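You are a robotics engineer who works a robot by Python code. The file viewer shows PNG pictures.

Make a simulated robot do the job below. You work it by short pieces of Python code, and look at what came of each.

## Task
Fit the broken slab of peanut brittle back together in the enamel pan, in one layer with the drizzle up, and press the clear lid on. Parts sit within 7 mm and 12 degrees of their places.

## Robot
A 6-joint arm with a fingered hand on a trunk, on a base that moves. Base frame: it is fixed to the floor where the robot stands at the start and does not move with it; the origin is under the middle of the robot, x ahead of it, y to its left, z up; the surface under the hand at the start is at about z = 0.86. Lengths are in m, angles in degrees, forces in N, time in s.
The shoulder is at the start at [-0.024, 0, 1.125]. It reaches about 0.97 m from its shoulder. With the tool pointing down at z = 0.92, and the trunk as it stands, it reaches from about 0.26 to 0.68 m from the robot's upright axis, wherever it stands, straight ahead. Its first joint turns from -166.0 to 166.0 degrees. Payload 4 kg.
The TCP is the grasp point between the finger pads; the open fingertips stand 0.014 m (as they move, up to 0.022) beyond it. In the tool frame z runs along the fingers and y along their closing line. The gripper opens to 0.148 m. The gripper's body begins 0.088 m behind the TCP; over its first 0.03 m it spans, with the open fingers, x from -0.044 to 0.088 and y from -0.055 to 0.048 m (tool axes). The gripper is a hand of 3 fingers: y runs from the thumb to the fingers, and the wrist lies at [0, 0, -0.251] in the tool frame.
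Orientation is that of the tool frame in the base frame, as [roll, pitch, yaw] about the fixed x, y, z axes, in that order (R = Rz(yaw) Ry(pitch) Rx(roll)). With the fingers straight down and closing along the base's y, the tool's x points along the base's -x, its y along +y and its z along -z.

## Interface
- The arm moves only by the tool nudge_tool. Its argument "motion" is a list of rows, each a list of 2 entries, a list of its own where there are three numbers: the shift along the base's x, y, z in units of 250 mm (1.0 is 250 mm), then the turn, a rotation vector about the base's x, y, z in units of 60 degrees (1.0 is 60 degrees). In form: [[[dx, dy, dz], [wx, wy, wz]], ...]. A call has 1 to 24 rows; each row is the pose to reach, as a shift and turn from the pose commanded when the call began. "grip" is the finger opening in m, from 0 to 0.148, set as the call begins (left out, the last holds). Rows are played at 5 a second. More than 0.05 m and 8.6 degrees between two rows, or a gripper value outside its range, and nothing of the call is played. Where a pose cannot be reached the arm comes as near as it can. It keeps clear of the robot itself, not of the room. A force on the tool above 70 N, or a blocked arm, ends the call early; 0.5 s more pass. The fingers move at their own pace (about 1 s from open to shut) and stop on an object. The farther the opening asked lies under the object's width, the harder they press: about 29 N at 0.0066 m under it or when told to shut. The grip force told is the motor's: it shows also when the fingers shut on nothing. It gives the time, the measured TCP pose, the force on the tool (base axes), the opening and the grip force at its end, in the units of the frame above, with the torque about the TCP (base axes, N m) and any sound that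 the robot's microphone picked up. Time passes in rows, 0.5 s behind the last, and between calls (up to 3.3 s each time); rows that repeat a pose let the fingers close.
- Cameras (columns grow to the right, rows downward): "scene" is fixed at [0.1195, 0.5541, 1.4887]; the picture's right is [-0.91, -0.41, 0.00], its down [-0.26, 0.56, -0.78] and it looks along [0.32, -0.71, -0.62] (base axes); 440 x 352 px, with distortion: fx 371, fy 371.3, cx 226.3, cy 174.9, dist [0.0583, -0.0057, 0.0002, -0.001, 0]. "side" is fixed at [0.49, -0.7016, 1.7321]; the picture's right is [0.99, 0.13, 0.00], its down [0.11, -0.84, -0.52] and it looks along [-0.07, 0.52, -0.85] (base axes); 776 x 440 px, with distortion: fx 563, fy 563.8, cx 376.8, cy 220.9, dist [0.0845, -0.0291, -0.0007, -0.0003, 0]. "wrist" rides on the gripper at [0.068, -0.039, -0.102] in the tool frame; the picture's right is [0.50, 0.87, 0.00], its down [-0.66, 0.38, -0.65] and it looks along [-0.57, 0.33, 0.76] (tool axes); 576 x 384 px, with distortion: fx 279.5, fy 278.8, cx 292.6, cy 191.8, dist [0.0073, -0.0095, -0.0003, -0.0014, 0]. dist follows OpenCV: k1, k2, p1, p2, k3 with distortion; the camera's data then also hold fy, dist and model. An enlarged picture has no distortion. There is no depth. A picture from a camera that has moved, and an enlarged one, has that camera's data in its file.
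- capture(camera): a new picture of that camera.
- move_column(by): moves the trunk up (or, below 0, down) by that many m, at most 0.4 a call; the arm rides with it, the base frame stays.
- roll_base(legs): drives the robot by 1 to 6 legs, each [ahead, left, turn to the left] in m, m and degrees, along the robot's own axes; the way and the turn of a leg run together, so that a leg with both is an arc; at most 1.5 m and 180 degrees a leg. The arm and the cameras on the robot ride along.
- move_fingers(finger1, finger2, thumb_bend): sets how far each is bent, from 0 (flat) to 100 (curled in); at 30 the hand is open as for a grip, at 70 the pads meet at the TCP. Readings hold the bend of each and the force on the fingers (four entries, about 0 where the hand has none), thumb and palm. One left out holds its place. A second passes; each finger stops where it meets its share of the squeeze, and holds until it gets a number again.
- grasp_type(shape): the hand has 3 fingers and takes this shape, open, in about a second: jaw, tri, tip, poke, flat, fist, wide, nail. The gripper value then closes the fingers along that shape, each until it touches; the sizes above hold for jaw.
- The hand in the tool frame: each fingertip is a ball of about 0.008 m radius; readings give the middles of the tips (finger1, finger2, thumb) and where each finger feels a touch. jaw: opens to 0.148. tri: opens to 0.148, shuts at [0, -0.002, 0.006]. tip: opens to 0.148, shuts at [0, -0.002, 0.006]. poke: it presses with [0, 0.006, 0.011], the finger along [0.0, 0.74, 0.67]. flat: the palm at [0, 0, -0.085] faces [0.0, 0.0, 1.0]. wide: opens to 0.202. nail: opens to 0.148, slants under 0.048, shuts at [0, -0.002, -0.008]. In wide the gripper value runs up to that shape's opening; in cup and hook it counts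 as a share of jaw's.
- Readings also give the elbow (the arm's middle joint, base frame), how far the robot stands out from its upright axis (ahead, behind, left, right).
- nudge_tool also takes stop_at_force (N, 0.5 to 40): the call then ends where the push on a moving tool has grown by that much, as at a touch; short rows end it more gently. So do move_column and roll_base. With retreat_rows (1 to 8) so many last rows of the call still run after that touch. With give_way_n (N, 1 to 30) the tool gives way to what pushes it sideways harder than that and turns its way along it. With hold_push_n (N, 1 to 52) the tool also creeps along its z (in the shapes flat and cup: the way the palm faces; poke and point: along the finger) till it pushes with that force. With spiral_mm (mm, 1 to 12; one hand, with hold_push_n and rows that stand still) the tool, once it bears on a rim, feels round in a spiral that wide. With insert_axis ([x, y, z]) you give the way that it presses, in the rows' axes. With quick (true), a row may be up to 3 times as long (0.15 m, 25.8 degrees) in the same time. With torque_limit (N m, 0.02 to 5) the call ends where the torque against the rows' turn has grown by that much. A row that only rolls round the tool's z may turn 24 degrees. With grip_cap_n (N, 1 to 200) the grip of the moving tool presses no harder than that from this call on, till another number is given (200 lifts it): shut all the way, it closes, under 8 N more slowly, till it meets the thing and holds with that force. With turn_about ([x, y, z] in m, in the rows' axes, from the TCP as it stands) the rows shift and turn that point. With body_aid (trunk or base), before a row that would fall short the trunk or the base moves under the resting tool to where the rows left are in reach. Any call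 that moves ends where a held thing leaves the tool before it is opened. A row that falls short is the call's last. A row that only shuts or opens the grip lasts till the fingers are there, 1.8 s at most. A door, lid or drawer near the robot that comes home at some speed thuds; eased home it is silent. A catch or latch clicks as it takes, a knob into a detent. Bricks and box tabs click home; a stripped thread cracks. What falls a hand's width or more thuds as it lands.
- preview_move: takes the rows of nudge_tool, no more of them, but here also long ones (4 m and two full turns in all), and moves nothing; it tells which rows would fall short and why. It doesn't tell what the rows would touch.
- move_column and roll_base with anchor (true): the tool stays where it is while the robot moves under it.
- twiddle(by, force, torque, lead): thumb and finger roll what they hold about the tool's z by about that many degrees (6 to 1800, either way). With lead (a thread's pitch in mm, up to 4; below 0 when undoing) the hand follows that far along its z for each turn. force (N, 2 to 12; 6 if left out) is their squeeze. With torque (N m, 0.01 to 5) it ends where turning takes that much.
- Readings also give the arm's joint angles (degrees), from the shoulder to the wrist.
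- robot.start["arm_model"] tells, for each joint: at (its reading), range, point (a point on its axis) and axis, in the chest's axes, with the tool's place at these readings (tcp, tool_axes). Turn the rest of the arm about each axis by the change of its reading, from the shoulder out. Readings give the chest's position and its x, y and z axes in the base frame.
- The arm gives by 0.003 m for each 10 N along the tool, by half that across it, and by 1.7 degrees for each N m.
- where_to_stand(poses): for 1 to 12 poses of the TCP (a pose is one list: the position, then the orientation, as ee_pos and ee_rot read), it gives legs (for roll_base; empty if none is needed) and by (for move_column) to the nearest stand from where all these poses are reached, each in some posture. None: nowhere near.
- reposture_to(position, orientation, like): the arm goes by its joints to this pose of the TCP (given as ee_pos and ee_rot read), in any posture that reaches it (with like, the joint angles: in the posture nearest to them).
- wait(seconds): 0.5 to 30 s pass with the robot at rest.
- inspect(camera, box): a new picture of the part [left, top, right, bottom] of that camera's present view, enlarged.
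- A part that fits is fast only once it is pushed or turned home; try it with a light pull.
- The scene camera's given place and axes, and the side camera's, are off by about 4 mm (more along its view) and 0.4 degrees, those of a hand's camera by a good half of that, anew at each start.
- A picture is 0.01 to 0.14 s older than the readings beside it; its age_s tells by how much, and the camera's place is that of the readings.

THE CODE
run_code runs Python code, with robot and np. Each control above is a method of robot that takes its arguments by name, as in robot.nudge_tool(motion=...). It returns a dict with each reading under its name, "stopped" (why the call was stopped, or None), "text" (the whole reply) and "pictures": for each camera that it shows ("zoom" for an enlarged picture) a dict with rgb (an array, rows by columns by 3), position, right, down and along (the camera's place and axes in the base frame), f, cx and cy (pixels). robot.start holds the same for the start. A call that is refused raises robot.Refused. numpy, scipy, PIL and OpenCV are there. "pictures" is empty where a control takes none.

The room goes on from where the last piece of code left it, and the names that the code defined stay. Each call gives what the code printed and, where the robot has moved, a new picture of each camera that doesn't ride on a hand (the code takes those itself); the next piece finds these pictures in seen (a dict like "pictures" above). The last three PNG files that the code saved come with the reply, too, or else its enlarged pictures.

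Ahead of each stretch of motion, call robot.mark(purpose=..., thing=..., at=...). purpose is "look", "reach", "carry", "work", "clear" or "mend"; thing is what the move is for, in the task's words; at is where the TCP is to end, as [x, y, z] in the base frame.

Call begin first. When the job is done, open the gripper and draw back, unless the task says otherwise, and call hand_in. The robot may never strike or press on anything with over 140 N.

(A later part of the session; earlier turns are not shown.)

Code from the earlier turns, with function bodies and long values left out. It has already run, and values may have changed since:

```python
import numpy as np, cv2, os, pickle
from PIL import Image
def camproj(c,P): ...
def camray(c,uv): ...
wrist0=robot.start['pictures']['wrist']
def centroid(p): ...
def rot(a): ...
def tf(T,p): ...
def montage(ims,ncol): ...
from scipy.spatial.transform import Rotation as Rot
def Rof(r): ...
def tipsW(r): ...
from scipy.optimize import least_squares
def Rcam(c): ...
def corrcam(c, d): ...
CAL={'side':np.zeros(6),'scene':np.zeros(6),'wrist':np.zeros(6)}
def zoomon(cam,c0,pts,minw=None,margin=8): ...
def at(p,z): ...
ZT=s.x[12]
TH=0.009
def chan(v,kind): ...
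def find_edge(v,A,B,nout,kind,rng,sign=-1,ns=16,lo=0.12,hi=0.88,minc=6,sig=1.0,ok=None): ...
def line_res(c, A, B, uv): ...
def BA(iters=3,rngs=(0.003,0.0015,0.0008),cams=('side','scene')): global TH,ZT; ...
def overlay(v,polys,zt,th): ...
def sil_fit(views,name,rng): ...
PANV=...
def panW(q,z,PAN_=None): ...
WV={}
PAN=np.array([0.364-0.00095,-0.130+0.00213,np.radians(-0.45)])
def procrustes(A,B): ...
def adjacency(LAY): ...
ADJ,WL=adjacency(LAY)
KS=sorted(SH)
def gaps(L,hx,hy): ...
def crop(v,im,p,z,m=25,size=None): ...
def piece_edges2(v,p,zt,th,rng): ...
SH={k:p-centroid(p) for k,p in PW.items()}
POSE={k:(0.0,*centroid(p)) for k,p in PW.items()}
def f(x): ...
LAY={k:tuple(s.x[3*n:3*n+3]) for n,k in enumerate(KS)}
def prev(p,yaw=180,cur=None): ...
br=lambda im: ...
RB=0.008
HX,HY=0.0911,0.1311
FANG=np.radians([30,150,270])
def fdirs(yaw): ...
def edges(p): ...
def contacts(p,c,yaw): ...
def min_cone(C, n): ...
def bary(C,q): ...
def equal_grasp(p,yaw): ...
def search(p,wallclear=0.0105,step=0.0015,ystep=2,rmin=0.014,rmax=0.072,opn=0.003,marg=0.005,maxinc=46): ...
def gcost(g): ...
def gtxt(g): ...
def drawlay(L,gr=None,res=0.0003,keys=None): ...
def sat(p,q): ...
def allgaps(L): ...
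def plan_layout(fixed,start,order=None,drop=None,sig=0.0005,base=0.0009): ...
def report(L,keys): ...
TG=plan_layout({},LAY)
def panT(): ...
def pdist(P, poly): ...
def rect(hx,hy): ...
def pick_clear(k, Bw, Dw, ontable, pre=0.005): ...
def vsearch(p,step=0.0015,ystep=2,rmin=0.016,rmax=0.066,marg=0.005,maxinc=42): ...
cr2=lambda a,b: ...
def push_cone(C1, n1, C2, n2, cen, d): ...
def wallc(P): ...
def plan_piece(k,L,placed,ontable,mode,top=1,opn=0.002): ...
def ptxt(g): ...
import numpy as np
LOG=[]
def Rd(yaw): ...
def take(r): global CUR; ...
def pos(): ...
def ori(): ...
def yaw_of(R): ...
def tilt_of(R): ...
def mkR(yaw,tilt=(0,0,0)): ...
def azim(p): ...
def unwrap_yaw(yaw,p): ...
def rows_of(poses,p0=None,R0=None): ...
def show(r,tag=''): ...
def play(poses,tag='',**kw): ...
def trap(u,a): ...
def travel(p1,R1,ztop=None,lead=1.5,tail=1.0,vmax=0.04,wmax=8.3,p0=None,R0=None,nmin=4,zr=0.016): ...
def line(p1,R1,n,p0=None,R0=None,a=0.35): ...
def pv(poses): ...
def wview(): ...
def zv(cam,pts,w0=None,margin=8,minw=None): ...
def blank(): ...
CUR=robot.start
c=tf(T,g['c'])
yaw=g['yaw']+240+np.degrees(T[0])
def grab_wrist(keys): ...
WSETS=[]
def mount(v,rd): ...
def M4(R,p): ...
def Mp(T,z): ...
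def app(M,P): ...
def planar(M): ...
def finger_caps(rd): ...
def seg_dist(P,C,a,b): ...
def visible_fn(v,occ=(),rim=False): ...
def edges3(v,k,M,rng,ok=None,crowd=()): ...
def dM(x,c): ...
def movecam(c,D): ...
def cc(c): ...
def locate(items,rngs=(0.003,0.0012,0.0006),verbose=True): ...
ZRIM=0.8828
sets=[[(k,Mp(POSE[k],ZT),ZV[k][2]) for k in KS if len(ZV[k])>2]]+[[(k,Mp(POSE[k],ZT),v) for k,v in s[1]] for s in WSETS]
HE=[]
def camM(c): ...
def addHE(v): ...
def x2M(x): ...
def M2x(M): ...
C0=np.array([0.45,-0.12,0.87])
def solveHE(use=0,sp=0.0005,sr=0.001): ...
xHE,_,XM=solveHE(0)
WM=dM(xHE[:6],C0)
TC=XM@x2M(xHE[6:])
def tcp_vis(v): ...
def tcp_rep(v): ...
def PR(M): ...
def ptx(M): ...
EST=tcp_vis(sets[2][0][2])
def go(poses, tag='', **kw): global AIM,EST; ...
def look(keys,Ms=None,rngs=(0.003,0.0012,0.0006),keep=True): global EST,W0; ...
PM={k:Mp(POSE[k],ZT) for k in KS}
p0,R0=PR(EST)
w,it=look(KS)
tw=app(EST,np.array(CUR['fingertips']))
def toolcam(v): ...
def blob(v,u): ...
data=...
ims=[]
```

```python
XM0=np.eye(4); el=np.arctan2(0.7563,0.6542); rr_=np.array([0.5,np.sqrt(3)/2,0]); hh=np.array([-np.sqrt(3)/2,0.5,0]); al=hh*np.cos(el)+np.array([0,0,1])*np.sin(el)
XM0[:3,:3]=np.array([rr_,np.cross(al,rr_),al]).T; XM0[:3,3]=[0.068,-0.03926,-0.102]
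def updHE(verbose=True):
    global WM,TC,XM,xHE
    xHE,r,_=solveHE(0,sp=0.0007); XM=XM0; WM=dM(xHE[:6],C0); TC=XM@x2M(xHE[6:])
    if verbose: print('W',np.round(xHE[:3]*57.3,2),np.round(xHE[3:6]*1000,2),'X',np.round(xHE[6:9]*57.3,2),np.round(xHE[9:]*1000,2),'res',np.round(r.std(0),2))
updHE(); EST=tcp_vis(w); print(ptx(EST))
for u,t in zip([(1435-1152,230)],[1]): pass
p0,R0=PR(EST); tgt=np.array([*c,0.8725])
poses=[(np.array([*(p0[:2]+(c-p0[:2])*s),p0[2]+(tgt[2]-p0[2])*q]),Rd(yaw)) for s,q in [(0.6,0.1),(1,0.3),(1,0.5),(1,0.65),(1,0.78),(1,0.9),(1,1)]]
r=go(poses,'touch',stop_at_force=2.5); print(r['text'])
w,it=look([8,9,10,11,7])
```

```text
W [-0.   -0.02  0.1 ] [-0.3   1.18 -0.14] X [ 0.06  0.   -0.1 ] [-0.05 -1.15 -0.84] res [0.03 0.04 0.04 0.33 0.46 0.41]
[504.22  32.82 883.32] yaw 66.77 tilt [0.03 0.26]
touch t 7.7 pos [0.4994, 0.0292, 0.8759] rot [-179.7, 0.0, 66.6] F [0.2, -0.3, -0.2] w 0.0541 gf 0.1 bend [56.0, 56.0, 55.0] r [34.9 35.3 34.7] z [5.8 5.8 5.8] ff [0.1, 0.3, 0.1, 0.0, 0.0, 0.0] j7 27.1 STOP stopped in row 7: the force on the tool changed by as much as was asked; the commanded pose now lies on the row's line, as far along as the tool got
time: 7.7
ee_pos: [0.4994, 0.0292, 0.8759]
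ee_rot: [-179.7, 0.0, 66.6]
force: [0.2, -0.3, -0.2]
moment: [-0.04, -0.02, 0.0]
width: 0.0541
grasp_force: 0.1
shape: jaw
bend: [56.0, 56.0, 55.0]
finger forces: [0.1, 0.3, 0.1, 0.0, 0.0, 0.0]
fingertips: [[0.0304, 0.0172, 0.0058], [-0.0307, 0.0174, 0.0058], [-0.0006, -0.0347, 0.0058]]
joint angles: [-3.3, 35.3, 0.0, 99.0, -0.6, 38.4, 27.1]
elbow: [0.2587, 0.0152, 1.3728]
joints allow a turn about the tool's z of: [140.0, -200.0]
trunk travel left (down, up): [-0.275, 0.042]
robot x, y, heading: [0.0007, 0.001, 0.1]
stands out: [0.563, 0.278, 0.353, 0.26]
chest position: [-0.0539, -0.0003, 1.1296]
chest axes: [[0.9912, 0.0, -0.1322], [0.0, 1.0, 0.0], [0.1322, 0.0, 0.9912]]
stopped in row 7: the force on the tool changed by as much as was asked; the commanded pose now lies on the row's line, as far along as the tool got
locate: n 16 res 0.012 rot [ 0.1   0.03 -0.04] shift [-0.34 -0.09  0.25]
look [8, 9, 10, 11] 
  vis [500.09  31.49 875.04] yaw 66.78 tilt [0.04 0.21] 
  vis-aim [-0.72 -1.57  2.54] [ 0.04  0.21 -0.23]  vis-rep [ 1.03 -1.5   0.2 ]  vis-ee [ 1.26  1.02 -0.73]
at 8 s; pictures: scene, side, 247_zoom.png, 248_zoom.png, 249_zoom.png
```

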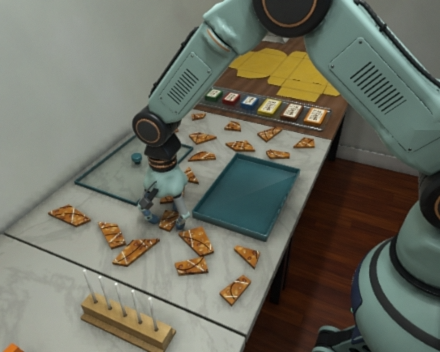

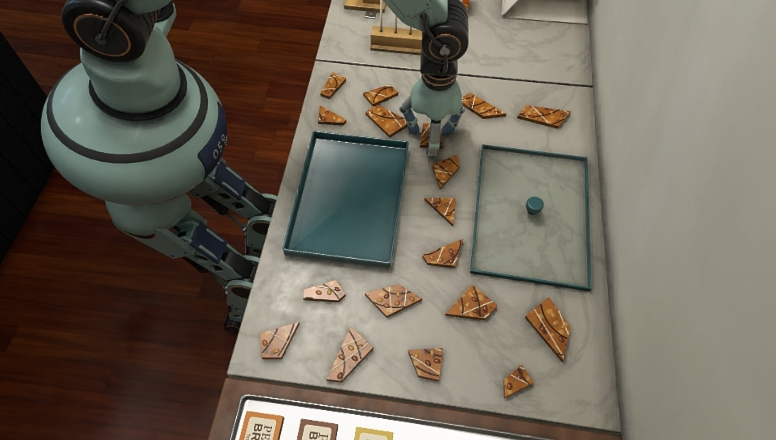

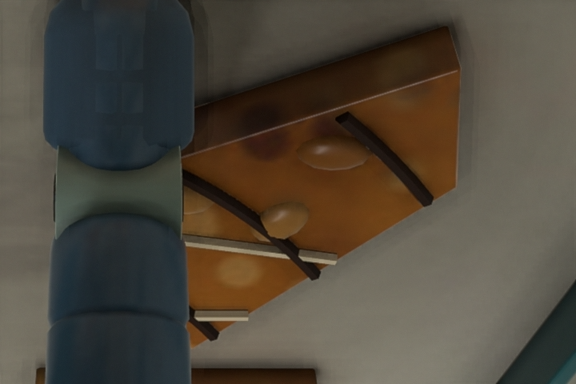

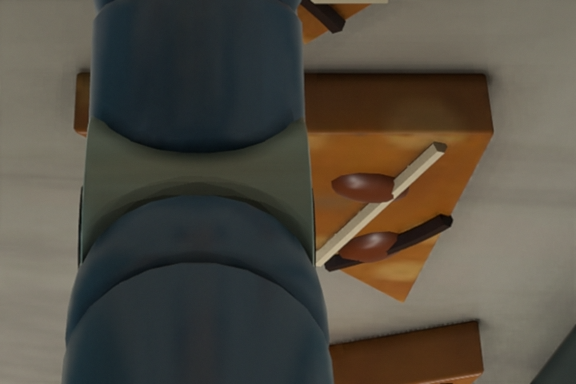

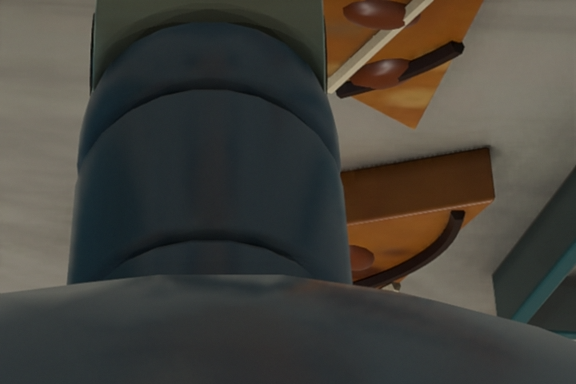

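```python
def fit_piece(views,k,M0,rngs=(0.003,0.0012,0.0006),dof=6,crowd=(),occ=(),rim=False,prior=(0.05,0.003),verbose=True):
    M=M0.copy(); idx=[0,1,2,3,4,5] if dof==6 else ([2,3,4] if dof==3 else [2,3,4,5]); x=np.zeros(6); ctr=M0[:3,3]
    oks=[visible_fn(v,occ,rim) for v in views]
    for rng in rngs:
        O=[]
        for v,ok in zip(views,oks): O+=[(cc(v),a,b,u,w,i,v['name']) for a,b,u,w,i in edges3(v,k,M,rng,ok,crowd)]
        if len(O)<2: 
            if verbose: print('fit',k,'too few edges'); 
            return M,None
        def f(d):
            y=x.copy(); y[idx]+=d; Mx=dM(y,ctr)@M0
            return np.r_[np.concatenate([line_res(c,app(Mx,a),app(Mx,b),u)*np.sqrt(w) for c,a,b,u,w,i,nm in O])/0.0001,y[idx]/np.array([prior[0]]*3+[prior[1]]*3)[idx]]
        s=least_squares(f,np.zeros(len(idx)),x_scale=0.001,loss='soft_l1'); x[idx]+=s.x; M=dM(x,ctr)@M0
    res=abs(s.fun[:2*len(O)])*0.1; sd=np.sqrt(np.diag(np.linalg.inv(s.jac.T@s.jac)))
    info=dict(n=len(O),edges=sorted({o[5] for o in O}),med=np.median(res),mx=res.max(),sd=sd)
    if verbose: print(f'fit {k}: n {len(O)} edges {info["edges"]} res {info["med"]:.2f}/{info["mx"]:.2f} moved {np.round(x[3:]*1000,2)} rot {np.round(np.degrees(x[:3]),2)} ztop {M[2,3]*1000:.2f} sd {np.round(sd*np.array([57.3]*3+[1000]*3)[idx],2)}')
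    return M,info
def corners(k,M): return app(M,np.vstack([at(SH[k],0),at(SH[k],-TH)]))
def draw3(v,items,bottom=False,g=0.75):
    im=np.clip(255*(v['rgb']/255.)**g,0,255).astype(np.uint8); c=cc(v)
    for k,M in items:
        cv2.polylines(im,[np.round(camproj(c,app(M,at(SH[k],0)))*16).astype(np.int32)],True,(0,255,0),1,cv2.LINE_AA,4)
        if bottom: cv2.polylines(im,[np.round(camproj(c,app(M,at(SH[k],-TH)))*16).astype(np.int32)],True,(0,120,255),1,cv2.LINE_AA,4)
    return im
def ballgap(k,Mh,tips):
    # tips (tool frame) against the piece held at Mh (piece in tool): distance from its side, height over its top
    q=app(np.linalg.inv(Mh),tips); return np.round(pdist(q[:,:2],SH[k])*1000,2),np.round(q[:,2]*1000,2)
P=(np.array([*c,0.8756]),Rd(yaw))
r=go([P]*3,'close',grip=0.03,grip_cap_n=8)
PM8=PM[8]; w,it=look([9,10,11,7,13])
v=zv('wrist',corners(8,PM[8]),w); v['D']=w['D']; vs=[v,zv('side',corners(8,PM[8])),zv('scene',corners(8,PM[8]))]
M,info=fit_piece(vs,8,PM[8]); 
Mw,info=fit_piece(vs[:1],8,PM[8]); Mh=np.linalg.inv(EST)@Mw; print(ballgap(8,Mh,np.array(CUR['fingertips'])))
Image.fromarray(montage([draw3(x,[(8,M)],True) for x in vs],3)).save('a.png')
```

```text
close t 8.8 pos [0.5011, 0.0315, 0.8749] rot [179.8, -0.3, 67.2] F [0.4, -0.3, 0.5] w 0.0401 gf 8.2 bend [61.0, 62.0, 59.0] r [24.9 23.8 26.5] z [6.  4.8 5.1] ff [5.8, 5.2, 0.0, 0.0, 6.0, 0.1] j7 26.5 
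locate: n 10 res 0.027 rot [ 0.06 -0.01 -0.17] shift [-1.04  1.19  0.67]
look [9, 10, 11] 
  vis [501.63  33.5  875.1 ] yaw 67.26 tilt [ 0.24 -0.17] 
  vis-aim [ 0.82  0.44 -0.5 ] [ 0.24 -0.17  0.25]  vis-rep [ 0.34 -0.22  0.62]  vis-ee [1.1  0.73 0.32]
fit 8: n 9 edges [0, 1, 2, 3] res 0.08/0.45 moved [0.9  1.73 0.87] rot [ 4.04 -1.8   1.5 ] ztop 869.99 sd [0.35 0.45 0.24 0.14 0.11 0.15]
fit 8: n 4 edges [0, 1, 2, 3] res 0.02/0.22 moved [1.16 2.32 2.58] rot [ 6.06  0.7  -0.6 ] ztop 871.70 sd [0.73 0.59 0.36 0.14 0.36 0.73]
(array([3.18, 4.43, 5.88]), array([-3.13,  1.7 , -2.43]))
at 9 s; pictures: scene, side
```

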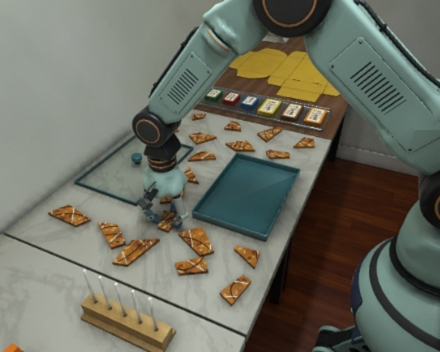

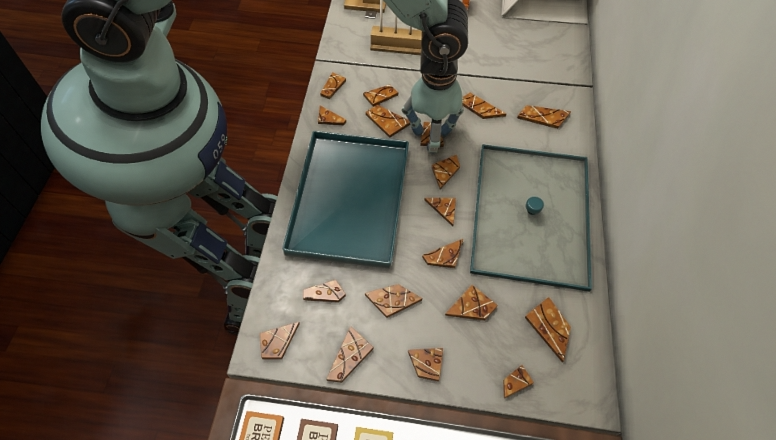

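View /workdir/runs/start0/a.png

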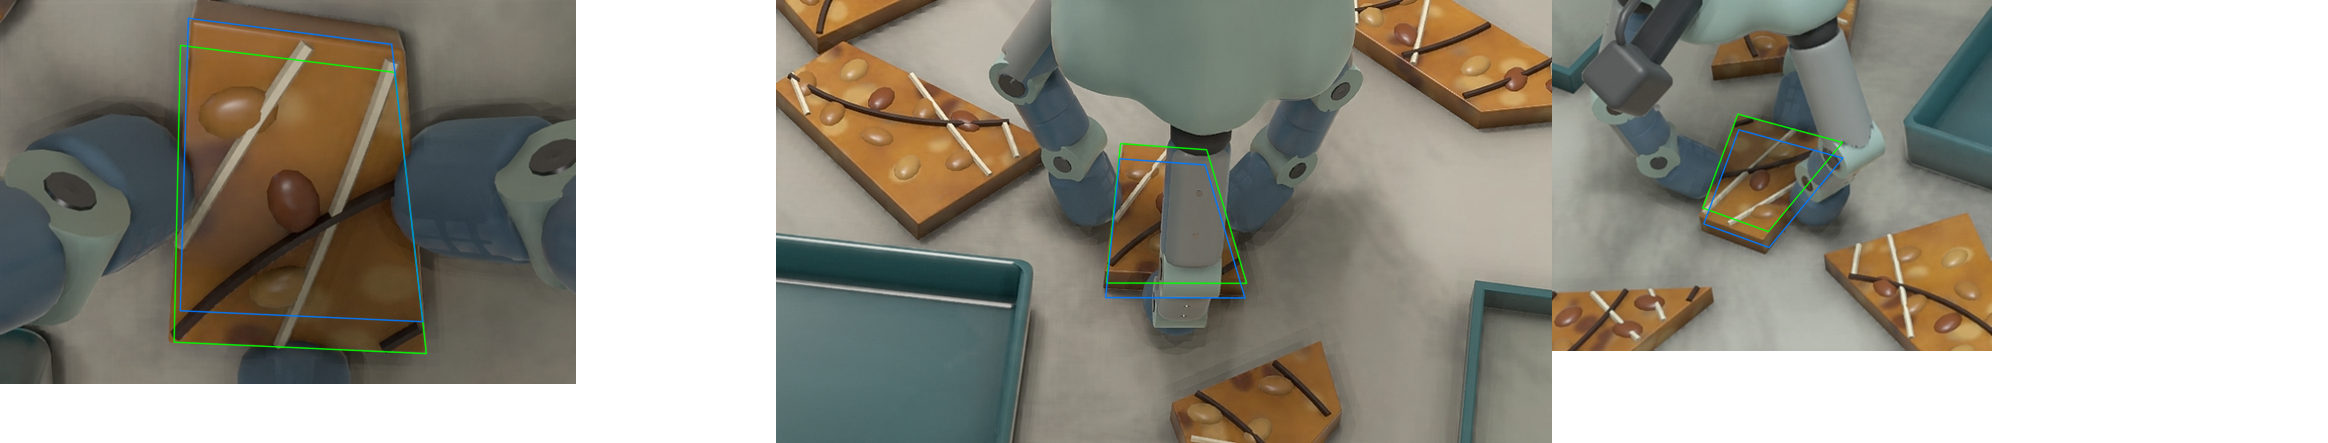

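```python
from scipy.ndimage import gaussian_filter
def coarse(views,k,M0,span=0.008,aspan=8,step=0.0007,astep=1.5,crowd=(),occ=(),rim=False):
    p=SH[k]; e,n,L=edges(p); pts=[];nr=[];ei=[]
    for i in range(len(p)):
        m=max(3,int(L[i]/0.003)); t=np.linspace(0.06,0.94,m); pts.append(p[i]+np.outer(t*L[i],e[i])); nr.append(np.tile(n[i],(m,1))); ei+=[i]*m
    pts=np.vstack(pts); nr=np.vstack(nr); ei=np.array(ei)
    g=np.arange(-span,span+1e-9,step); DX,DY=np.meshgrid(g,g); dxy=np.c_[DX.ravel(),DY.ravel()]; As=np.radians(np.arange(-aspan,aspan+1e-6,astep)); tot=np.zeros((len(As),len(dxy)))
    for v in views:
        c=cc(v); ok=visible_fn(v,occ,rim); scale=c['f']/((M0[:3,3]-c['position'])@c['along']); sg=max(1.0,0.45*step*scale)
        f=(app(M0,at(nr,0))-M0[:3,3])@((c['position']-M0[:3,3])/np.linalg.norm(c['position']-M0[:3,3])); cw=np.isin(ei,list(crowd))
        for kind,z,m in (('sil',0,(f<0)&~cw),('R',0,(f>0.1)|((f<0)&cw)),('sil',-TH,(f>0.2)&~cw)):
            m=m&np.array([ok(P) for P in app(M0,at(pts,z))])
            if not m.any(): continue
            im=gaussian_filter(chan(v,kind),sg)
            for a,A in enumerate(As):
                q=(pts[m]@rot(A).T)[None]+dxy[:,None]; nn=(nr[m]@rot(A).T)*step*0.7; val=0
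                for sgn in (1,-1):
                    Q=q-sgn*nn; uv=camproj(c,app(M0,np.concatenate([Q,np.full(Q.shape[:2]+(1,),z)],-1))).astype(np.float32)
                    val=val+sgn*cv2.remap(im,uv[...,0],uv[...,1],cv2.INTER_LINEAR,borderMode=cv2.BORDER_REPLICATE)
                tot[a]+=np.clip(val,-10,25).sum(1)
    a,j=np.unravel_index(tot.argmax(),tot.shape)
    return M0@Mp((As[a],*dxy[j]),0)
def save(ims,name='a.png',ncol=None,h=420):
    ims=[cv2.resize(i,None,fx=h/i.shape[0],fy=h/i.shape[0],interpolation=cv2.INTER_AREA if i.shape[0]>h else cv2.INTER_CUBIC) for i in ims]
    im=np.hstack(ims)
    if im.shape[1]>1900: im=cv2.resize(im,None,fx=1900/im.shape[1],fy=1900/im.shape[1],interpolation=cv2.INTER_AREA)
    Image.fromarray(im).save(name)
v=zv('wrist',corners(8,PM[8]),w,margin=25); v['D']=w['D']; vs[0]=v
M=coarse(vs,8,PM[8]); print(np.round((M-PM[8])[:2,3]*1000,1))
M,info=fit_piece(vs,8,M,rngs=(0.0012,0.0006)); 
Mw,info=fit_piece(vs[:1],8,M,rngs=(0.0008,0.0006)); Mh=np.linalg.inv(EST)@Mw; print(ballgap(8,Mh,np.array(CUR['fingertips'])), np.round((Mw-PM[8])[:3,3]*1000,2),np.degrees(planar(Mw)[0]))
ims=[draw3(x,[(8,M)],True) for x in vs]
def balls(im,v,tips):
    c=cc(v)
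    for t in tips:
        d=t-c['position']; d/=np.linalg.norm(d); a=np.cross(d,[0,0,1]); a/=np.linalg.norm(a); b=np.cross(d,a); ph=np.linspace(0,2*np.pi,60)
        cv2.polylines(im,[np.round(camproj(c,t+0.008*(np.outer(np.cos(ph),a)+np.outer(np.sin(ph),b)))).astype(np.int32)],True,(255,0,0),1,cv2.LINE_AA)
for im,x in zip(ims,vs): balls(im,x,app(EST,np.array(CUR['fingertips'])))
save(ims); print({k:v for k,v in CUR.items() if 'touch' in k or 'finger' in k})
```

```text
[1.1 3.9]
fit 8: n 16 edges [0, 1, 2, 3] res 0.06/0.12 moved [-0.09 -0.18  0.61] rot [-1.34  0.02  0.1 ] ztop 869.74 sd [0.17 0.28 0.13 0.06 0.06 0.08]
fit 8: n 5 edges [0, 1, 2, 3] res 0.02/0.07 moved [-0.01  0.28  0.48] rot [0.4  0.18 0.04] ztop 870.22 sd [0.49 0.56 0.24 0.09 0.21 0.44]
(array([2.94, 6.12, 5.7 ]), array([-0.82, -0.52, -0.3 ])) [1.   4.   1.09] -0.3570999365347831
{'finger forces': [5.8, 5.2, 0.0, 0.0, 6.0, 0.1], 'fingertips': [[0.0213, 0.0129, 0.006], [-0.0207, 0.0118, 0.0048], [-0.0001, -0.0265, 0.0051]], 'touch': [[0.0192, 0.0102, 0.0046], [-0.0156, 0.0092, 0.0056], [0.0017, -0.0218, 0.0051]]}
at 9 s; pictures: a.png
```

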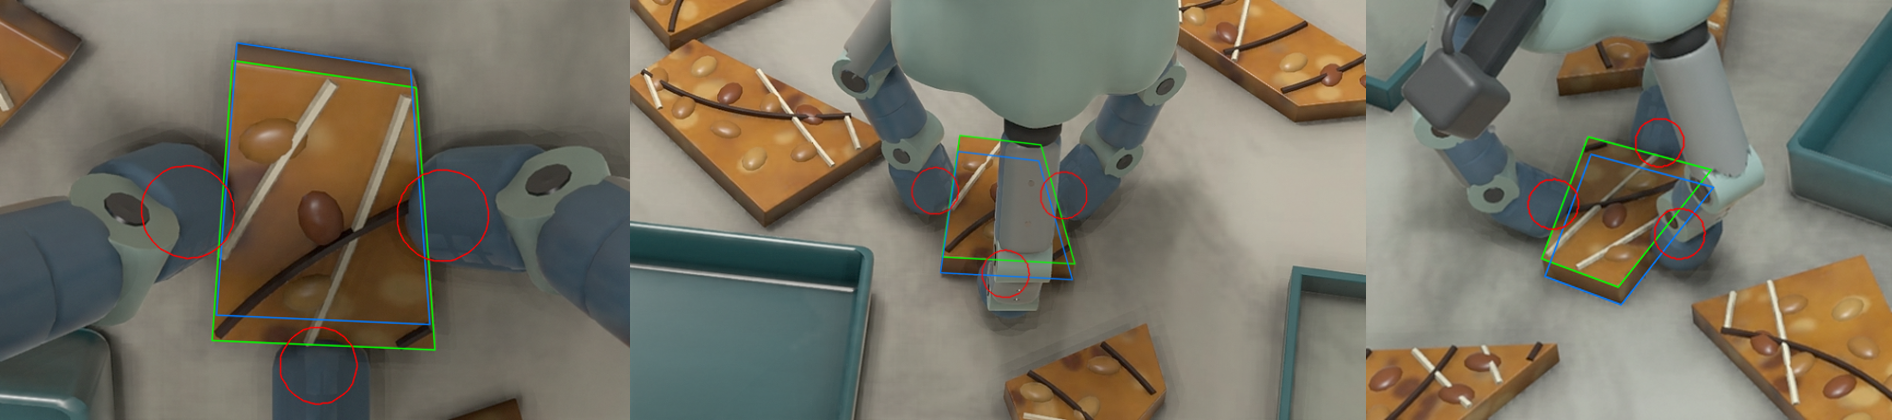

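```python
def rz(v,xr,zr,ang,lat,res=0.00012):
    # picture on a finger's plane (tool frame), radial to the right, tip down
    tcam=toolcam(v); e=np.array([np.cos(ang),np.sin(ang),0]); l=np.array([-e[1],e[0],0]); l=l if l@tcam['position']>0 else -l
    R_,Z=np.meshgrid(np.arange(xr[0],xr[1],res),np.arange(zr[0],zr[1],res)); P=R_[...,None]*e+Z[...,None]*np.array([0,0,1.])+lat*l
    uv=camproj(tcam,P).astype(np.float32); im=np.clip(255*(cv2.remap(v['rgb'],uv[...,0],uv[...,1],cv2.INTER_CUBIC)/255.)**0.6,0,255).astype(np.uint8)
    for x in np.arange(0.01,0.09,0.01): cv2.line(im,(int((x-xr[0])/res),0),(int((x-xr[0])/res),im.shape[0]),(255,255,0),1); cv2.putText(im,str(int(round(x*1000))),(int((x-xr[0])/res)+2,12),0,0.4,(255,0,0),1)
    for z in np.arange(-0.05,0.03,0.01): cv2.line(im,(0,int((z-zr[0])/res)),(im.shape[1],int((z-zr[0])/res)),(255,255,0),1); cv2.putText(im,str(int(round(z*1000))),(2,int((z-zr[0])/res)-2),0,0.4,(255,0,0),1)
    return im
vl=robot.inspect(camera='wrist',box=[70,70,310,230])['pictures']['zoom']; vr=robot.inspect(camera='wrist',box=[290,70,530,230])['pictures']['zoom']
Image.fromarray(np.hstack([rz(vl,(0.01,0.08),(-0.055,0.03),np.radians(270),0.0095),rz(vr,(0.01,0.08),(-0.055,0.03),np.radians(30),0.0095)])).save('a.png')
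tw=app(EST,np.array(CUR['fingertips']))
ims=[]
for cam in ('side','scene'):
    v=zv(cam,np.vstack([tw+[0,0,0.02],tw-[0,0,0.01]])); im=np.clip(255*(v['rgb']/255.)**0.7,0,255).astype(np.uint8); ims.append(im)
save(ims,'b.png',h=620)
```

```text
at 9 s; pictures: a.png, b.png
```

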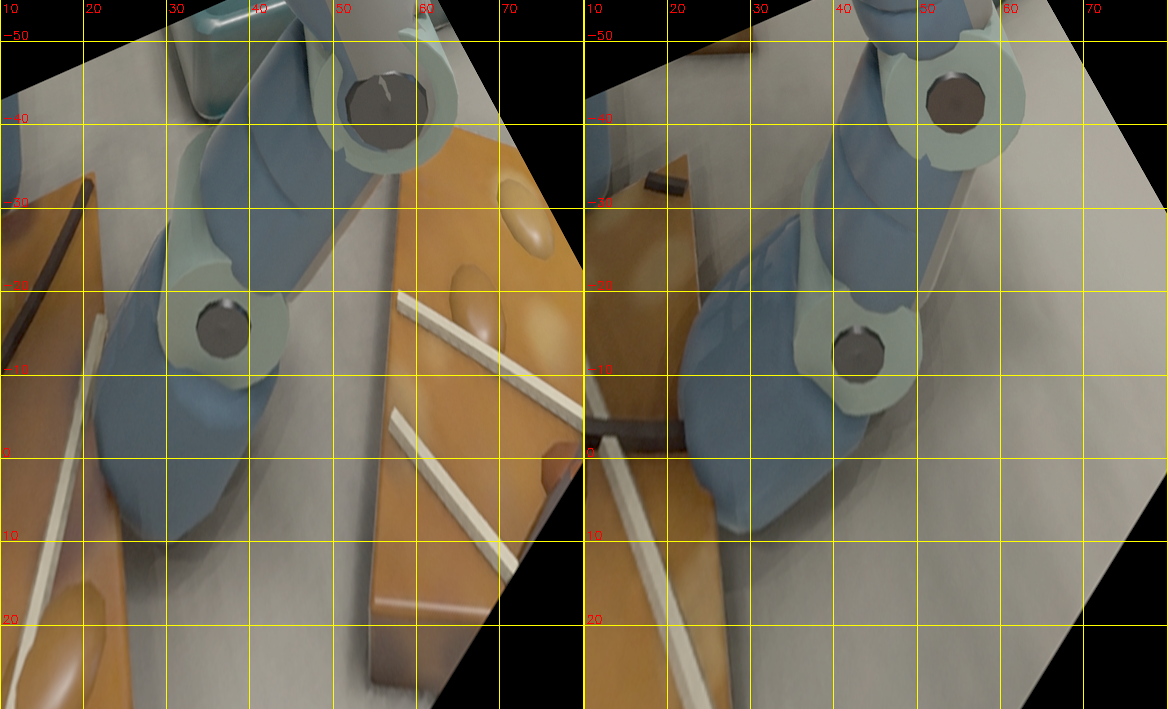

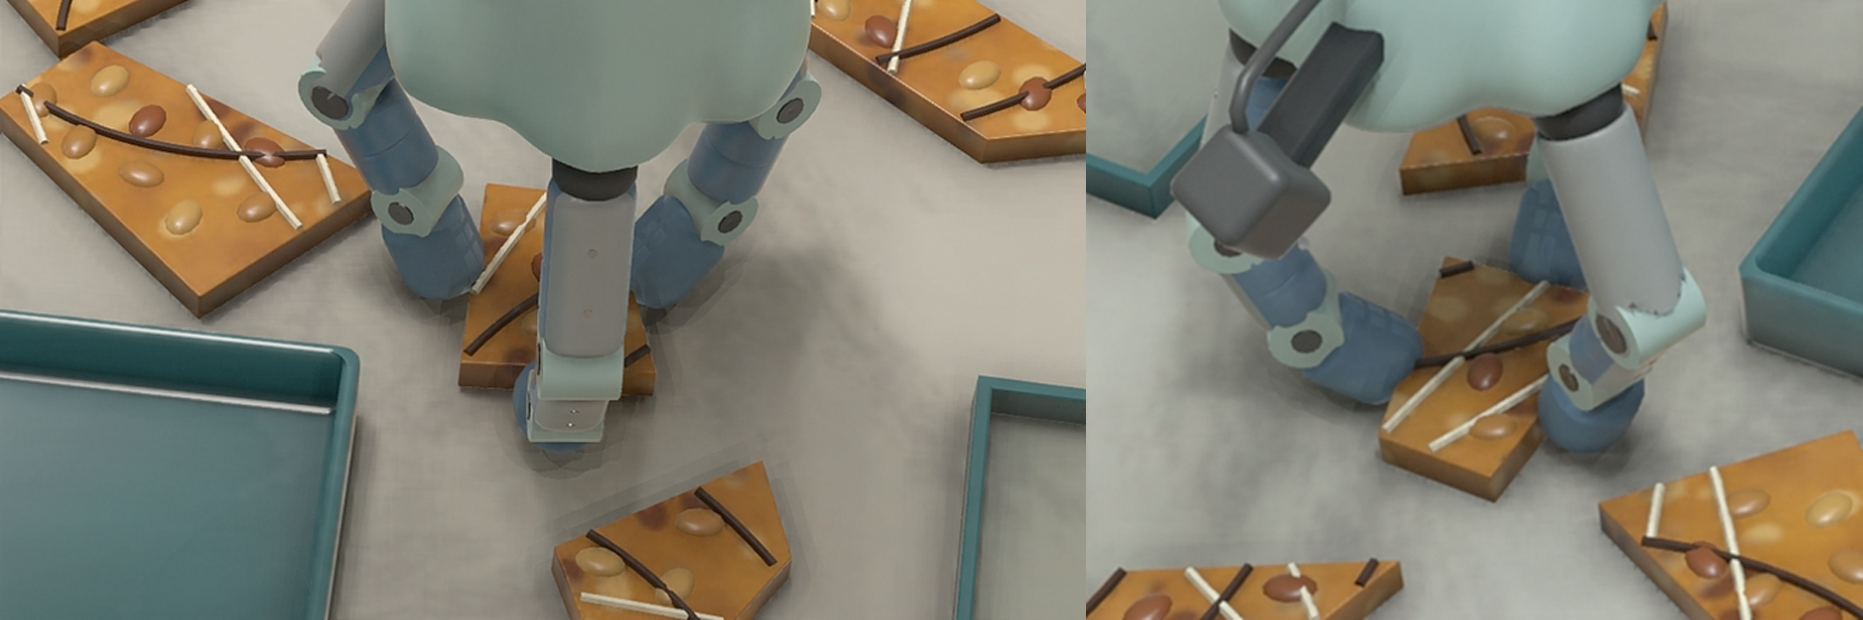

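```python
lib3=r'''
FT={'t':np.array([[8,24,-12,46,-35],[26.5,36.7,-15.6,56.5,-41.6],[33.3,40.8,-16.1,58.9,-43.5],[44.3,49.4,-16.7,64,-46.2],[61,61.7,-16.8,68.3,-48.9],[82.4,77.8,-16.9,66,-47.2]])/1000,
    'f':np.array([[8,29,-8,45,-36],[24.9,43,-12.4,54.6,-42.5],[31.9,48,-13.6,58.2,-44.6],[43.7,57.5,-15,63.4,-47.1],[59.5,68.1,-17.6,67.6,-49.9],[82,77.9,-18.7,67.1,-49.4]])/1000}
UT=np.c_[np.cos(FANG),np.sin(FANG),np.zeros(3)]; ZU=np.array([0,0,1.])
def fchain(i,r):
    T=FT['t' if i==2 else 'f']; a=[np.interp(r,T[:,0],T[:,j]) for j in range(1,5)]
    return UT[i]*(r+0.0015)+ZU*0.0047,UT[i]*a[0]+ZU*a[1],UT[i]*a[2]+ZU*a[3],UT[i]*0.035-ZU*0.088
def fpts(rs):
    P=[]
    for i in range(3):
        d,j3,j2,b=fchain(i,rs[i]); P.append([d,d+(j3-d)/3,d+(j3-d)*2/3,j3,(2*j3+j2)/3,(j3+2*j2)/3,j2])
    return np.array(P)
FRAD=np.array([0.0095,0.0098,0.0098,0.0105,0.0095,0.0095,0.011])
def finger_caps(rd):
    if rd is None: return []
    M=rd.get('M'); M=M4(Rof(rd),rd['ee_pos']) if M is None else M; out=[]
    for i,t in enumerate(np.array(rd['fingertips'])):
        d,j3,j2,b=[app(M,x) for x in fchain(i,np.hypot(t[0],t[1]))]
        out+=[(d,j3,0.0108),(j3,j2,0.0115),(j2,b,0.013)]
    out.append((app(M,[0,0,-0.125]),app(M,[0,0,-0.3]),0.05))
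    return out
def panM(): return Mp(panT(),ZF)
def wall_dist(P):
    d=wallc(P[...,:2]); h=np.where(d>0,d,np.maximum(0,-d-0.004)); return np.hypot(h,np.maximum(0,P[...,2]-(ZRIM-ZF)))
def slab_dist(P,poly,top=0.0095): return np.hypot(np.maximum(0,pdist(P[...,:2],poly)),np.maximum(0,P[...,2]-top))
def hand_clear(H,rs,obs):
    """H: hand in the pan's frame; clearance of each finger from the walls and from laid pieces"""
    P=app(H,fpts(rs)); c=(wall_dist(P)-FRAD).min(1); o=np.full(3,1.)
    for q in obs: o=np.minimum(o,(slab_dist(P,q)-FRAD).min(1))
    return c,o
def push_pose(Ba,Bb,a,b,r,tilt,h=0.0008):
    """hand (pan frame) whose ball centres a and b stand at Ba, Bb, the third finger raised by tilt"""
    rs=np.broadcast_to(r,3); ta,tb=UT[a]*rs[a]+ZU*0.006,UT[b]*rs[b]+ZU*0.006
    u=Bb-Ba; t=tb-ta; yaw=np.arctan2(u[1],u[0])+np.arctan2(t[1],t[0]); R=Rd(np.degrees(yaw))
    l=3-a-b; ax=np.r_[u/np.linalg.norm(u),0]; arm=R.apply(UT[l]*rs[l]+ZU*0.006-ta)
    if np.cross(ax,arm)[2]<0: ax=-ax
    R=Rot.from_rotvec(ax*np.radians(tilt))*R
    return M4(R,np.r_[(Ba+Bb)/2,0.008+h]-R.apply((ta+tb)/2))
def v_contacts(p,ja,jb,ang,dist,rb=0.008):
    e,n,L=edges(p); u=dist*np.array([np.cos(ang),np.sin(ang)])
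    Ba=np.linalg.solve(np.array([n[ja],n[jb]]),[n[ja]@p[ja]+rb,n[jb]@p[jb]+rb-n[jb]@u]); Bb=Ba+u
    ta=(Ba-p[ja])@e[ja]; tb=(Bb-p[jb])@e[jb]
    return Ba,Bb,min(ta,L[ja]-ta,tb,L[jb]-tb)
def shiftM(d): return M4(np.eye(3),[d[0],d[1],0])
def plan_push(k,Tk,H0,lead,js,r_rel,placed,rps=None,angs_=range(0,360,5),verbose=True,L=None,dphis=range(-30,31,3)):
    """H0: hand in the pan frame if the piece were held at its target Tk"""
    p=tf(Tk,SH[k]); cen=centroid(p); e,n,Ln=edges(p); obs=[tf(L[o],SH[o]) for o in placed if np.linalg.norm(np.array(L[o][1:])-Tk[1:])<0.17]
    a,b=(lead+1)%3,(lead+2)%3; rel=np.broadcast_to(r_rel,3); B0=app(H0,UT*rel[:,None]+ZU*0.006)[:,:2]; u=B0[b]-B0[a]; ang0=np.arctan2(u[1],u[0]); res=[]
    dirs=[]; ss=np.arange(0.008,0.075,0.002)
    for ang in angs_:
        d=np.array([np.cos(np.radians(ang)),np.sin(np.radians(ang))])
        pc=np.array([min([wallc(p-d*s).min()]+[sat(p-d*s,q) for q in obs]) for s in ss])
        if pc[0]<0.0008: continue
        for s,c_ in zip(ss,pc):
            if c_<0.0003: break
            cw,co=hand_clear(shiftM(-d*s)@H0,rel,obs)
            if c_>0.003 and cw.min()>0.0025 and co.min()>0.0015: dirs.append((ang,d,s,c_)); break
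    for rp in (rps or [r_rel]):
        rs=np.broadcast_to(rp,3); dist=np.linalg.norm(UT[a]*rs[a]-UT[b]*rs[b])
        for dphi in dphis:
            Ba,Bb,mg=v_contacts(p,js[a],js[b],ang0+np.radians(dphi),dist)
            if mg<0.005: continue
            for tilt in range(10,37,2):
                H=push_pose(Ba,Bb,a,b,rs,tilt); P=app(H,fpts(rs)); over=(slab_dist(P[lead],p,0.0105)-FRAD).min()
                cl=[hand_clear(H,rs,obs)]; 
                if over>0.0015 and cl[0][0][lead]>0.002 and cl[0][1][lead]>0.002: break
            else: continue
            wc,oc_=cl[0][0].min(),cl[0][1].min()
            for ang,d,s,c_ in dirs:
                cone,w=push_cone((Ba-RB*n[js[a]])[None],n[js[a]][None],(Bb-RB*n[js[b]])[None],n[js[b]][None],cen,d)
                if cone[0]>38 or w[0]<0.1: continue
                mid=min(min(x.min() for x in hand_clear(shiftM(-d*s*q)@H,rs,obs)) for q in (0.25,0.5,0.75,1))
                cost=0.7*cone[0]+60*max(0,0.35-w[0])+0.5*tilt+0.25*abs(dphi)+400*s+6000*max(0,0.003-min(wc,oc_,mid))+500*(min(wc,oc_,mid)<0)+10*(abs(rs-rel).max()>1e-4)+2000*max(0,0.009-mg)+1500*max(0,0.006-c_)
                res.append(dict(cost=cost,rp=rp,dphi=dphi,tilt=tilt,ang=ang,d=d,s=s,cone=cone[0],w=w[0],wc=wc,oc=oc_,mid=mid,mg=mg,pc=c_,Ba=Ba,Bb=Bb,a=a,b=b,H=H,B0=B0,ang0=ang0,js=js,lead=lead))
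    res.sort(key=lambda x:x['cost'])
    if verbose:
        for x in res[:3]: print(pushtxt(x))
    return res
def pushtxt(x): return f"cost {x['cost']:.0f} rp {np.round(np.array(x['rp'])*1000,1)} dphi {x['dphi']} tilt {x['tilt']} dir {x['ang']} s {x['s']*1000:.0f} cone {x['cone']:.0f} w {x['w']:.2f} wall {x['wc']*1000:.1f} obs {min(x['oc'],0.099)*1000:.1f} mid {x['mid']*1000:.1f} mg {x['mg']*1000:.0f} pc {x['pc']*1000:.1f}"
def pan_edges(v,PAN_,rng,ok=None):
    """outer silhouette of the rim on the far sides, and its inner one on the near sides"""
    out=[]; c=cc(v); q=rect(HX+0.002,HY+0.002); e,n,L=edges(q)
    for i in range(4):
        for t0,t1 in ((0.04,0.28),(0.26,0.5),(0.5,0.74),(0.72,0.96)):
            a=q[i]+e[i]*L[i]*t0; b=q[i]+e[i]*L[i]*t1; A,B=panW(a,ZRIM-0.002,PAN_)[0],panW(b,ZRIM-0.002,PAN_)[0]; no=np.r_[rot(PAN_[2])@n[i],0]
            if min((A-c['position'])@c['along'],(B-c['position'])@c['along'])<0.03: continue
            vd=c['position']-(A+B)/2; ed=np.r_[rot(PAN_[2])@e[i],0]; vd-=ed*(vd@ed); vd/=np.linalg.norm(vd)
            if vd@no<-0.1:
                sd=np.cross(ed,vd); sd*=np.sign(sd@no); off=sd*0.002
                r=find_edge(v,A+off,B+off,no,'R',rng,sign=1,ns=14,lo=0.03,hi=0.97,minc=20,ok=ok)
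                if r: out.append((a,b,off,r[0],r[1],i))
    return out
def fit_pan(views,rngs=(0.003,0.001),free=False,verbose=True):
    global PAN
    P=PAN.copy(); oks=[visible_fn(v) for v in views]; ex=np.zeros(3)
    for rng in rngs:
        O=[(cc(v),)+o for v,ok in zip(views,oks) for o in pan_edges(v,P,rng,ok)]
        if len(O)<2: print('pan: too few edges'); return None
        def f(d):
            Q=P+d[:3]; x=d[3:] if free else ex; sc=1+x[:2]/np.array([HX,HY])
            return np.r_[np.concatenate([line_res(c,panW(a*sc,ZRIM-0.002+x[2],Q)[0]+off,panW(b*sc,ZRIM-0.002+x[2],Q)[0]+off,u)*np.sqrt(w) for c,a,b,off,u,w,i in O])/0.0001,(Q-PAN)/np.array([0.001,0.001,0.005]),d[3:]/0.001]
        s=least_squares(f,np.zeros(6 if free else 3),x_scale=0.001,loss='soft_l1'); P=P+s.x[:3]
    if verbose: print('pan: n',len(O),'sides',sorted({o[-1] for o in O}),'res',np.round(np.median(abs(s.fun[:2*len(O)]))*0.1,3),'moved',np.round((P-PAN)*[1000,1000,57.3],2),np.round(s.x[3:]*1000,2))
    return P
'''
open('lib3.py','w').write(lib3); exec(lib3)
for key,v in WV.items():
    if key[2]=='wrist': v['rd']=robot.start
P=fit_pan(list(WV.values())+PANV,free=True); print(P)
```

```text
pan: n 71 sides [0, 1, 2, 3] res 0.051 moved [ 0.29 -1.35 -0.04] [ 0.15 -0.53 -0.67]
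[ 0.36334024 -0.12922064 -0.00850316]
at 9 s; pictures: none, as the robot has not moved
```

```python
PAN=fit_pan(list(WV.values())+PANV); PAN0=PAN.copy(); ZF=0.8640; TP=0.0087
PM[8]=M; Mh=np.linalg.inv(EST)@M
# level in-hand model
Mh8=Mh.copy(); print('in hand',np.round(Mh[:3,3]*1000,2),np.round(Rot.from_matrix(Mh[:3,:3]).as_euler('xyz',degrees=True),2))
H0=Mp(TG[8],TP-0.0003)@np.linalg.inv(Mh); print(ptx(H0))
js=contacts(tf(TG[8],SH[8]),H0[:2,3],np.radians(yaw_of(PR(H0)[1])))
print(js['j'],js['r'],js['marg'])
res=plan_push(8,TG[8],H0,2,js['j'],0.0315,[],L=TG,rps=[0.0315,0.026,0.021],angs_=range(30,100,5))
```

```text
pan: n 82 sides [0, 1, 2, 3] res 0.08 moved [ 0.12 -0.19 -0.03] []
in hand [ 6.95 -3.08  5.39] [178.41  -0.18  67.67]
[ 51.93 111.6   13.58] yaw -21.35 tilt [-0.16 -1.59]
[1 0 3] [0.03051786 0.02584598 0.02898237] [0.02169258 0.02214712 0.02663708]
cost 35 rp 31.5 dphi -9 tilt 24 dir 65 s 30 cone 0 w 0.39 wall 2.6 obs 99.0 mid 1.5 mg 14 pc 14.5
cost 36 rp 31.5 dphi -9 tilt 24 dir 70 s 30 cone 1 w 0.37 wall 2.6 obs 99.0 mid 1.5 mg 14 pc 12.1
cost 37 rp 31.5 dphi -9 tilt 24 dir 75 s 28 cone 3 w 0.35 wall 2.6 obs 99.0 mid 1.5 mg 14 pc 9.1
at 9 s; pictures: none, as the robot has not moved
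```

```python
def corner_target(k,gap=0.0005):
    T=list(LAY[k]); p=tf(T,SH[k])
    for a,i,ax,sg in WL:
        if a==k: T[1+ax]+=sg*((HX,HY)[ax]-gap-(sg*p[:,ax]).max())
    return tuple(T)
TG=plan_layout({k:corner_target(k) for k in (8,7,6)},TG)
H0=Mp(TG[8],TP-0.0003)@np.linalg.inv(Mh)
res=plan_push(8,TG[8],H0,2,js['j'],0.0315,[],L=TG,angs_=range(60,80,5)); PU=res[0]
Hs=panM()@shiftM(-PU['d']*PU['s'])@H0; ps,Rs=PR(Hs); Rs=Rd(yaw_of(Rs)); print(ptx(Hs))
robot.mark(purpose='carry',thing='corner piece of brittle (8) into the pan',at=[float(x) for x in ps])
p0,R0=PR(EST); path=travel(ps+[0,0,0.007],Rs,ztop=0.918,lead=2,tail=3,p0=p0,R0=R0,zr=0.012); print(len(path))
for p,R in path: 
    q=app(M4(R,p)@Mh,at(SH[8],-TP)); print(np.round(p,3),round(float(q[:,2].min()),3),end=' | ')
r=go(path,'carry')
```

```text
cost 35 rp 31.5 dphi -9 tilt 24 dir 65 s 30 cone 0 w 0.39 wall 2.6 obs 99.0 mid 1.5 mg 14 pc 13.2
cost 36 rp 31.5 dphi -9 tilt 24 dir 70 s 30 cone 2 w 0.37 wall 2.6 obs 99.0 mid 1.5 mg 14 pc 10.8
cost 37 rp 31.5 dphi -9 tilt 24 dir 75 s 28 cone 4 w 0.35 wall 2.6 obs 99.0 mid 1.5 mg 14 pc 7.7
[ 321.83 -212.16  877.58] yaw 157.95 tilt [0.18 1.59]
18
[0.502 0.034 0.883] 0.868 | [0.502 0.034 0.9  ] 0.885 | [0.498 0.028 0.915] 0.901 | [0.485 0.011 0.918] 0.903 | [ 0.469 -0.011  0.918] 0.903 | [ 0.453 -0.033  0.918] 0.903 | [ 0.436 -0.056  0.918] 0.903 | [ 0.42  -0.078  0.918] 0.903 | [ 0.404 -0.1    0.918] 0.903 | [ 0.387 -0.123  0.918] 0.903 | [ 0.371 -0.145  0.918] 0.903 | [ 0.355 -0.167  0.918] 0.903 | [ 0.338 -0.19   0.918] 0.903 | [ 0.326 -0.207  0.918] 0.903 | [ 0.322 -0.212  0.918] 0.903 | [ 0.322 -0.212  0.912] 0.898 | [ 0.322 -0.212  0.894] 0.879 | [ 0.322 -0.212  0.885] 0.87 | carry t 12.9 pos [0.32, -0.2143, 0.8855] rot [179.7, 0.2, 158.0] F [0.1, 0.4, 0.0] w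 0.0393 gf 8.3 bend [61.0, 61.0, 59.0] r [24.7 23.5 26.5] z [5.1 5.2 5.1] ff [6.8, 3.0, 0.0, 0.1, 7.7, 0.0] j7 -108.9
at 13 s; pictures: scene, side
```

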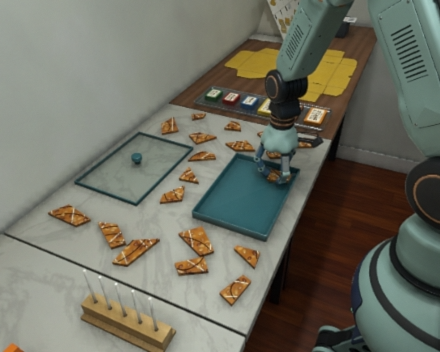

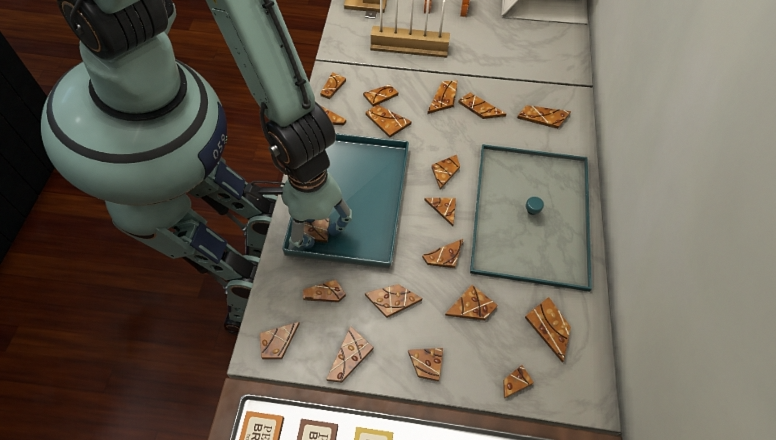

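```python
lib4=r'''
PLACED=[]; ONTABLE=list(KS); HIST=[]
def crowd_of(k,M):
    # edges of k that have another piece close by
    p=tf(planar(M),SH[k]); e,n,L=edges(p); out=set()
    for o in PLACED+ONTABLE:
        if o==k or np.linalg.norm(PM[o][:2,3]-M[:2,3])>0.13: continue
        q=tf(planar(PM[o]),SH[o])
        for i in range(len(p)):
            s=p[i]+np.outer([0.2,0.5,0.8],e[i]*L[i])+n[i]*0.004
            if (pdist(s,q)<0.004).sum()>=1: out.add(i)
    return out
def occ_of(k,M,extra=()):
    return [(tf(planar(X),SH[o]),X[2,3]-TP,X[2,3]) for o,X in extra if o!=k]
def in_view(w,pts,frac=0.6):
    c=cc(w)
    if ((pts-c['position'])@c['along']).min()<0.04: return False
    uv=camproj(c,pts); return ((uv.min(1)>3)&(uv[:,0]<573)&(uv[:,1]<381)).mean()>=frac
def measure(k=None,M0=None,dof=6,span=0.004,aspan=4,statics=None,keep=True,cams=('side','scene'),maxd=0.33,usepan=True,show_=True,name='a.png',prior=(0.03,0.003),nmax=6):
    """hand pose (EST) and the pose of piece k, from all cameras"""
    global EST,W0,MV
    w=wview(); W0=w; base=corrcam(w,CAL['wrist']); ee=M4(Rof(CUR),CUR['ee_pos'])
    E1=tcp_rep(w); E2=WM@ee; E0=E1.copy(); E0[:3,3]=0.4*E1[:3,3]+0.4*E2[:3,3]+0.2*EST[:3,3] if np.linalg.norm(EST[:3,3]-E2[:3,3])<0.004 else 0.5*(E1[:3,3]+E2[:3,3])
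    CUR['M']=E0; D0=E0@TC@np.linalg.inv(camM(base)); w['D']=D0; ctr=E0[:3,3]
    if k is not None and callable(M0): M0=M0(E0)
    st=[o for o in (statics if statics is not None else PLACED+ONTABLE) if o!=k and np.linalg.norm(PM[o][:3,3]-w['position'])<maxd and in_view(w,corners(o,PM[o]))]
    st=sorted(st,key=lambda o:np.linalg.norm(PM[o][:3,3]-ctr))[:nmax]
    sv=[(o,zv('wrist',corners(o,PM[o]),w,margin=10),crowd_of(o,PM[o])) for o in st]
    pvw=[]
    if usepan and np.linalg.norm(ctr[:2]-PAN[:2])<0.25:
        for box in ([0,0,300,200],[276,0,576,200],[0,184,300,384],[276,184,576,384]):
            v=robot.inspect(camera='wrist',box=box)['pictures']['zoom']; v['name']='wrist'; v['rd']=CUR; pvw.append(v)
    kv=[]
    if k is not None:
        pts=corners(k,M0); kv=[zv('wrist',pts,w,margin=22)]+[zv(cam,pts) for cam in cams]; cw=crowd_of(k,M0)
    wl=[v for o,v,c_ in sv]+pvw+kv[:1]
    for v in wl: v['D']=D0
    x=np.zeros(6); y=np.zeros(6); idx=[0,1,2,3,4,5] if dof==6 else ([2,3,4] if dof==3 else [2,3,4,5]); M=M0
    occ=[(k,M0)] if k is not None else []
    for it_,rng in enumerate((0.003,0.0012,0.0007,0.0005)):
        O=[]
        for o,v,c_ in sv:
            if it_==0 and len(c_)>=len(SH[o])-1: continue
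            O+=[(0,corrcam(v,CAL['wrist']),app(PM[o],a),app(PM[o],b),u,wt) for a,b,u,wt,i in edges3(v,o,PM[o],rng,visible_fn(v,occ_of(o,PM[o],occ),True),c_) if it_>0 or i not in c_]
        for v in pvw: O+=[(0,corrcam(v,CAL['wrist']),panW(a,ZRIM-0.002)[0]+off,panW(b,ZRIM-0.002)[0]+off,u,wt*0.15) for a,b,off,u,wt,i in pan_edges(v,PAN,max(rng,0.001),visible_fn(v,occ_of(-1,None,occ)))]
        ns=len(O)
        if k is not None and it_>0:
            if it_==1: M0=M=coarse(kv,k,M0,span,aspan,step=0.0006,astep=1.0,crowd=cw,rim=True); occ=[(k,M)]
            for n_,v in enumerate(kv): O+=[(1 if n_==0 else 2,corrcam(v,CAL[v['name']]),a,b,u,wt) for a,b,u,wt,i in edges3(v,k,M,rng,visible_fn(v,(),True),cw)]
        if not O: continue
        c0=M0[:3,3] if k is not None else ctr
        def f(d):
            xx=x+d[:6]; yy=y.copy(); yy[idx]+=d[6:]; D=dM(xx,ctr)@D0; Mx=dM(yy,c0)@M0 if k is not None else None; out=[]
            for ty,c,A,B,u,wt in O:
                if ty>0: A,B=app(Mx,A),app(Mx,B)
                out.append(line_res(movecam(c,D) if ty<2 else c,A,B,u)*np.sqrt(wt)/(0.0001 if ty<2 else 0.00014))
            return np.r_[np.concatenate(out),xx/np.array([0.002]*3+[0.0009]*3),yy[idx]/np.array([prior[0]]*3+[prior[1]]*3)[idx]]
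        s=least_squares(f,np.zeros(6+len(idx)),x_scale=0.001,loss='soft_l1'); x=x+s.x[:6]; y[idx]+=s.x[6:]
        for v in wl+[w]: v['D']=dM(x,ctr)@D0
        CUR['M']=tcp_vis(w)
        if k is not None: M=dM(y,c0)@M0
    E=tcp_vis(w); res=abs(s.fun[:2*len(O)])*0.1; sd=np.sqrt(np.diag(np.linalg.inv(s.jac.T@s.jac)))
    dp=(E[:3,3]-AIM[:3,3])*1000; dr=Rot.from_matrix(E[:3,:3]@AIM[:3,:3].T).as_rotvec(degrees=True)
    print(f'hand {ptx(E)} | -aim {np.round(dp,2)} {np.round(dr,2)} | -read {np.round(x[3:]*1000,1)} | st {st} n {ns}+{[sum(o[0]==t for o in O) for t in (1,2)]} res {np.median(res):.2f}/{res.max():.2f} sd {np.round(sd[3:6]*1000,2)}')
    HIST.append(dict(aim=AIM.copy(),est=E.copy(),rd=CUR))
    if keep and sd[3:6].max()<0.0003: addHE(w)
    EST=E; MV=kv
    if k is not None:
        print(f' piece {k}: ztop {M[2,3]*1000:.2f} tilt {np.round(Rot.from_matrix(M[:3,:3]@Mp(planar(M),0)[:3,:3].T).as_rotvec(degrees=True)[:2],2)} sd {np.round(sd[6:]*np.array([57.3]*3+[1000]*3)[idx],2)}')
        if show_: save([draw3(w,[(o,PM[o]) for o in st]+[(k,M)])]+[draw3(v,[(k,M)]) for v in kv],name,h=330)
    elif show_: save([draw3(w,[(o,PM[o]) for o in st])],name,h=330)
    return M
def inpan(M):
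    T=planar(np.linalg.inv(panM())@M); return T
def dev(k,M,T=None):
    T=TG[k] if T is None else T; a=inpan(M); return np.round([(a[1]-T[1])*1000,(a[2]-T[2])*1000,(np.degrees(a[0]-T[0])+180)%360-180],2)
'''
open('lib4.py','w').write(lib4); exec(lib4); ONTABLE.remove(8)
M=measure(8,lambda E:E@Mh); Mh=np.linalg.inv(EST)@M
print('in hand',np.round(Mh[:3,3]*1000,2),np.round(Rot.from_matrix(Mh[:3,:3]).as_euler('xyz',degrees=True),2),dev(8,M))
```

```text
hand [ 320.94 -212.64  885.02] yaw 158.15 tilt [ 0.29 -0.29] | -aim [-0.89 -0.48  0.44] [ 0.29 -0.29  0.2 ] | -read [0.3 0.3 0.3] | st [12, 13, 11] n 19+[5, 9] res 0.05/0.24 sd [0.08 0.13 0.13]
 piece 8: ztop 879.34 tilt [-0.49 -1.09] sd [0.39 0.28 0.21 0.08 0.11 0.13]
in hand [ 7.13 -3.44  5.63] [179.21  -0.79  67.57] [-11.67 -26.42   0.29]
at 13 s; pictures: a.png
```

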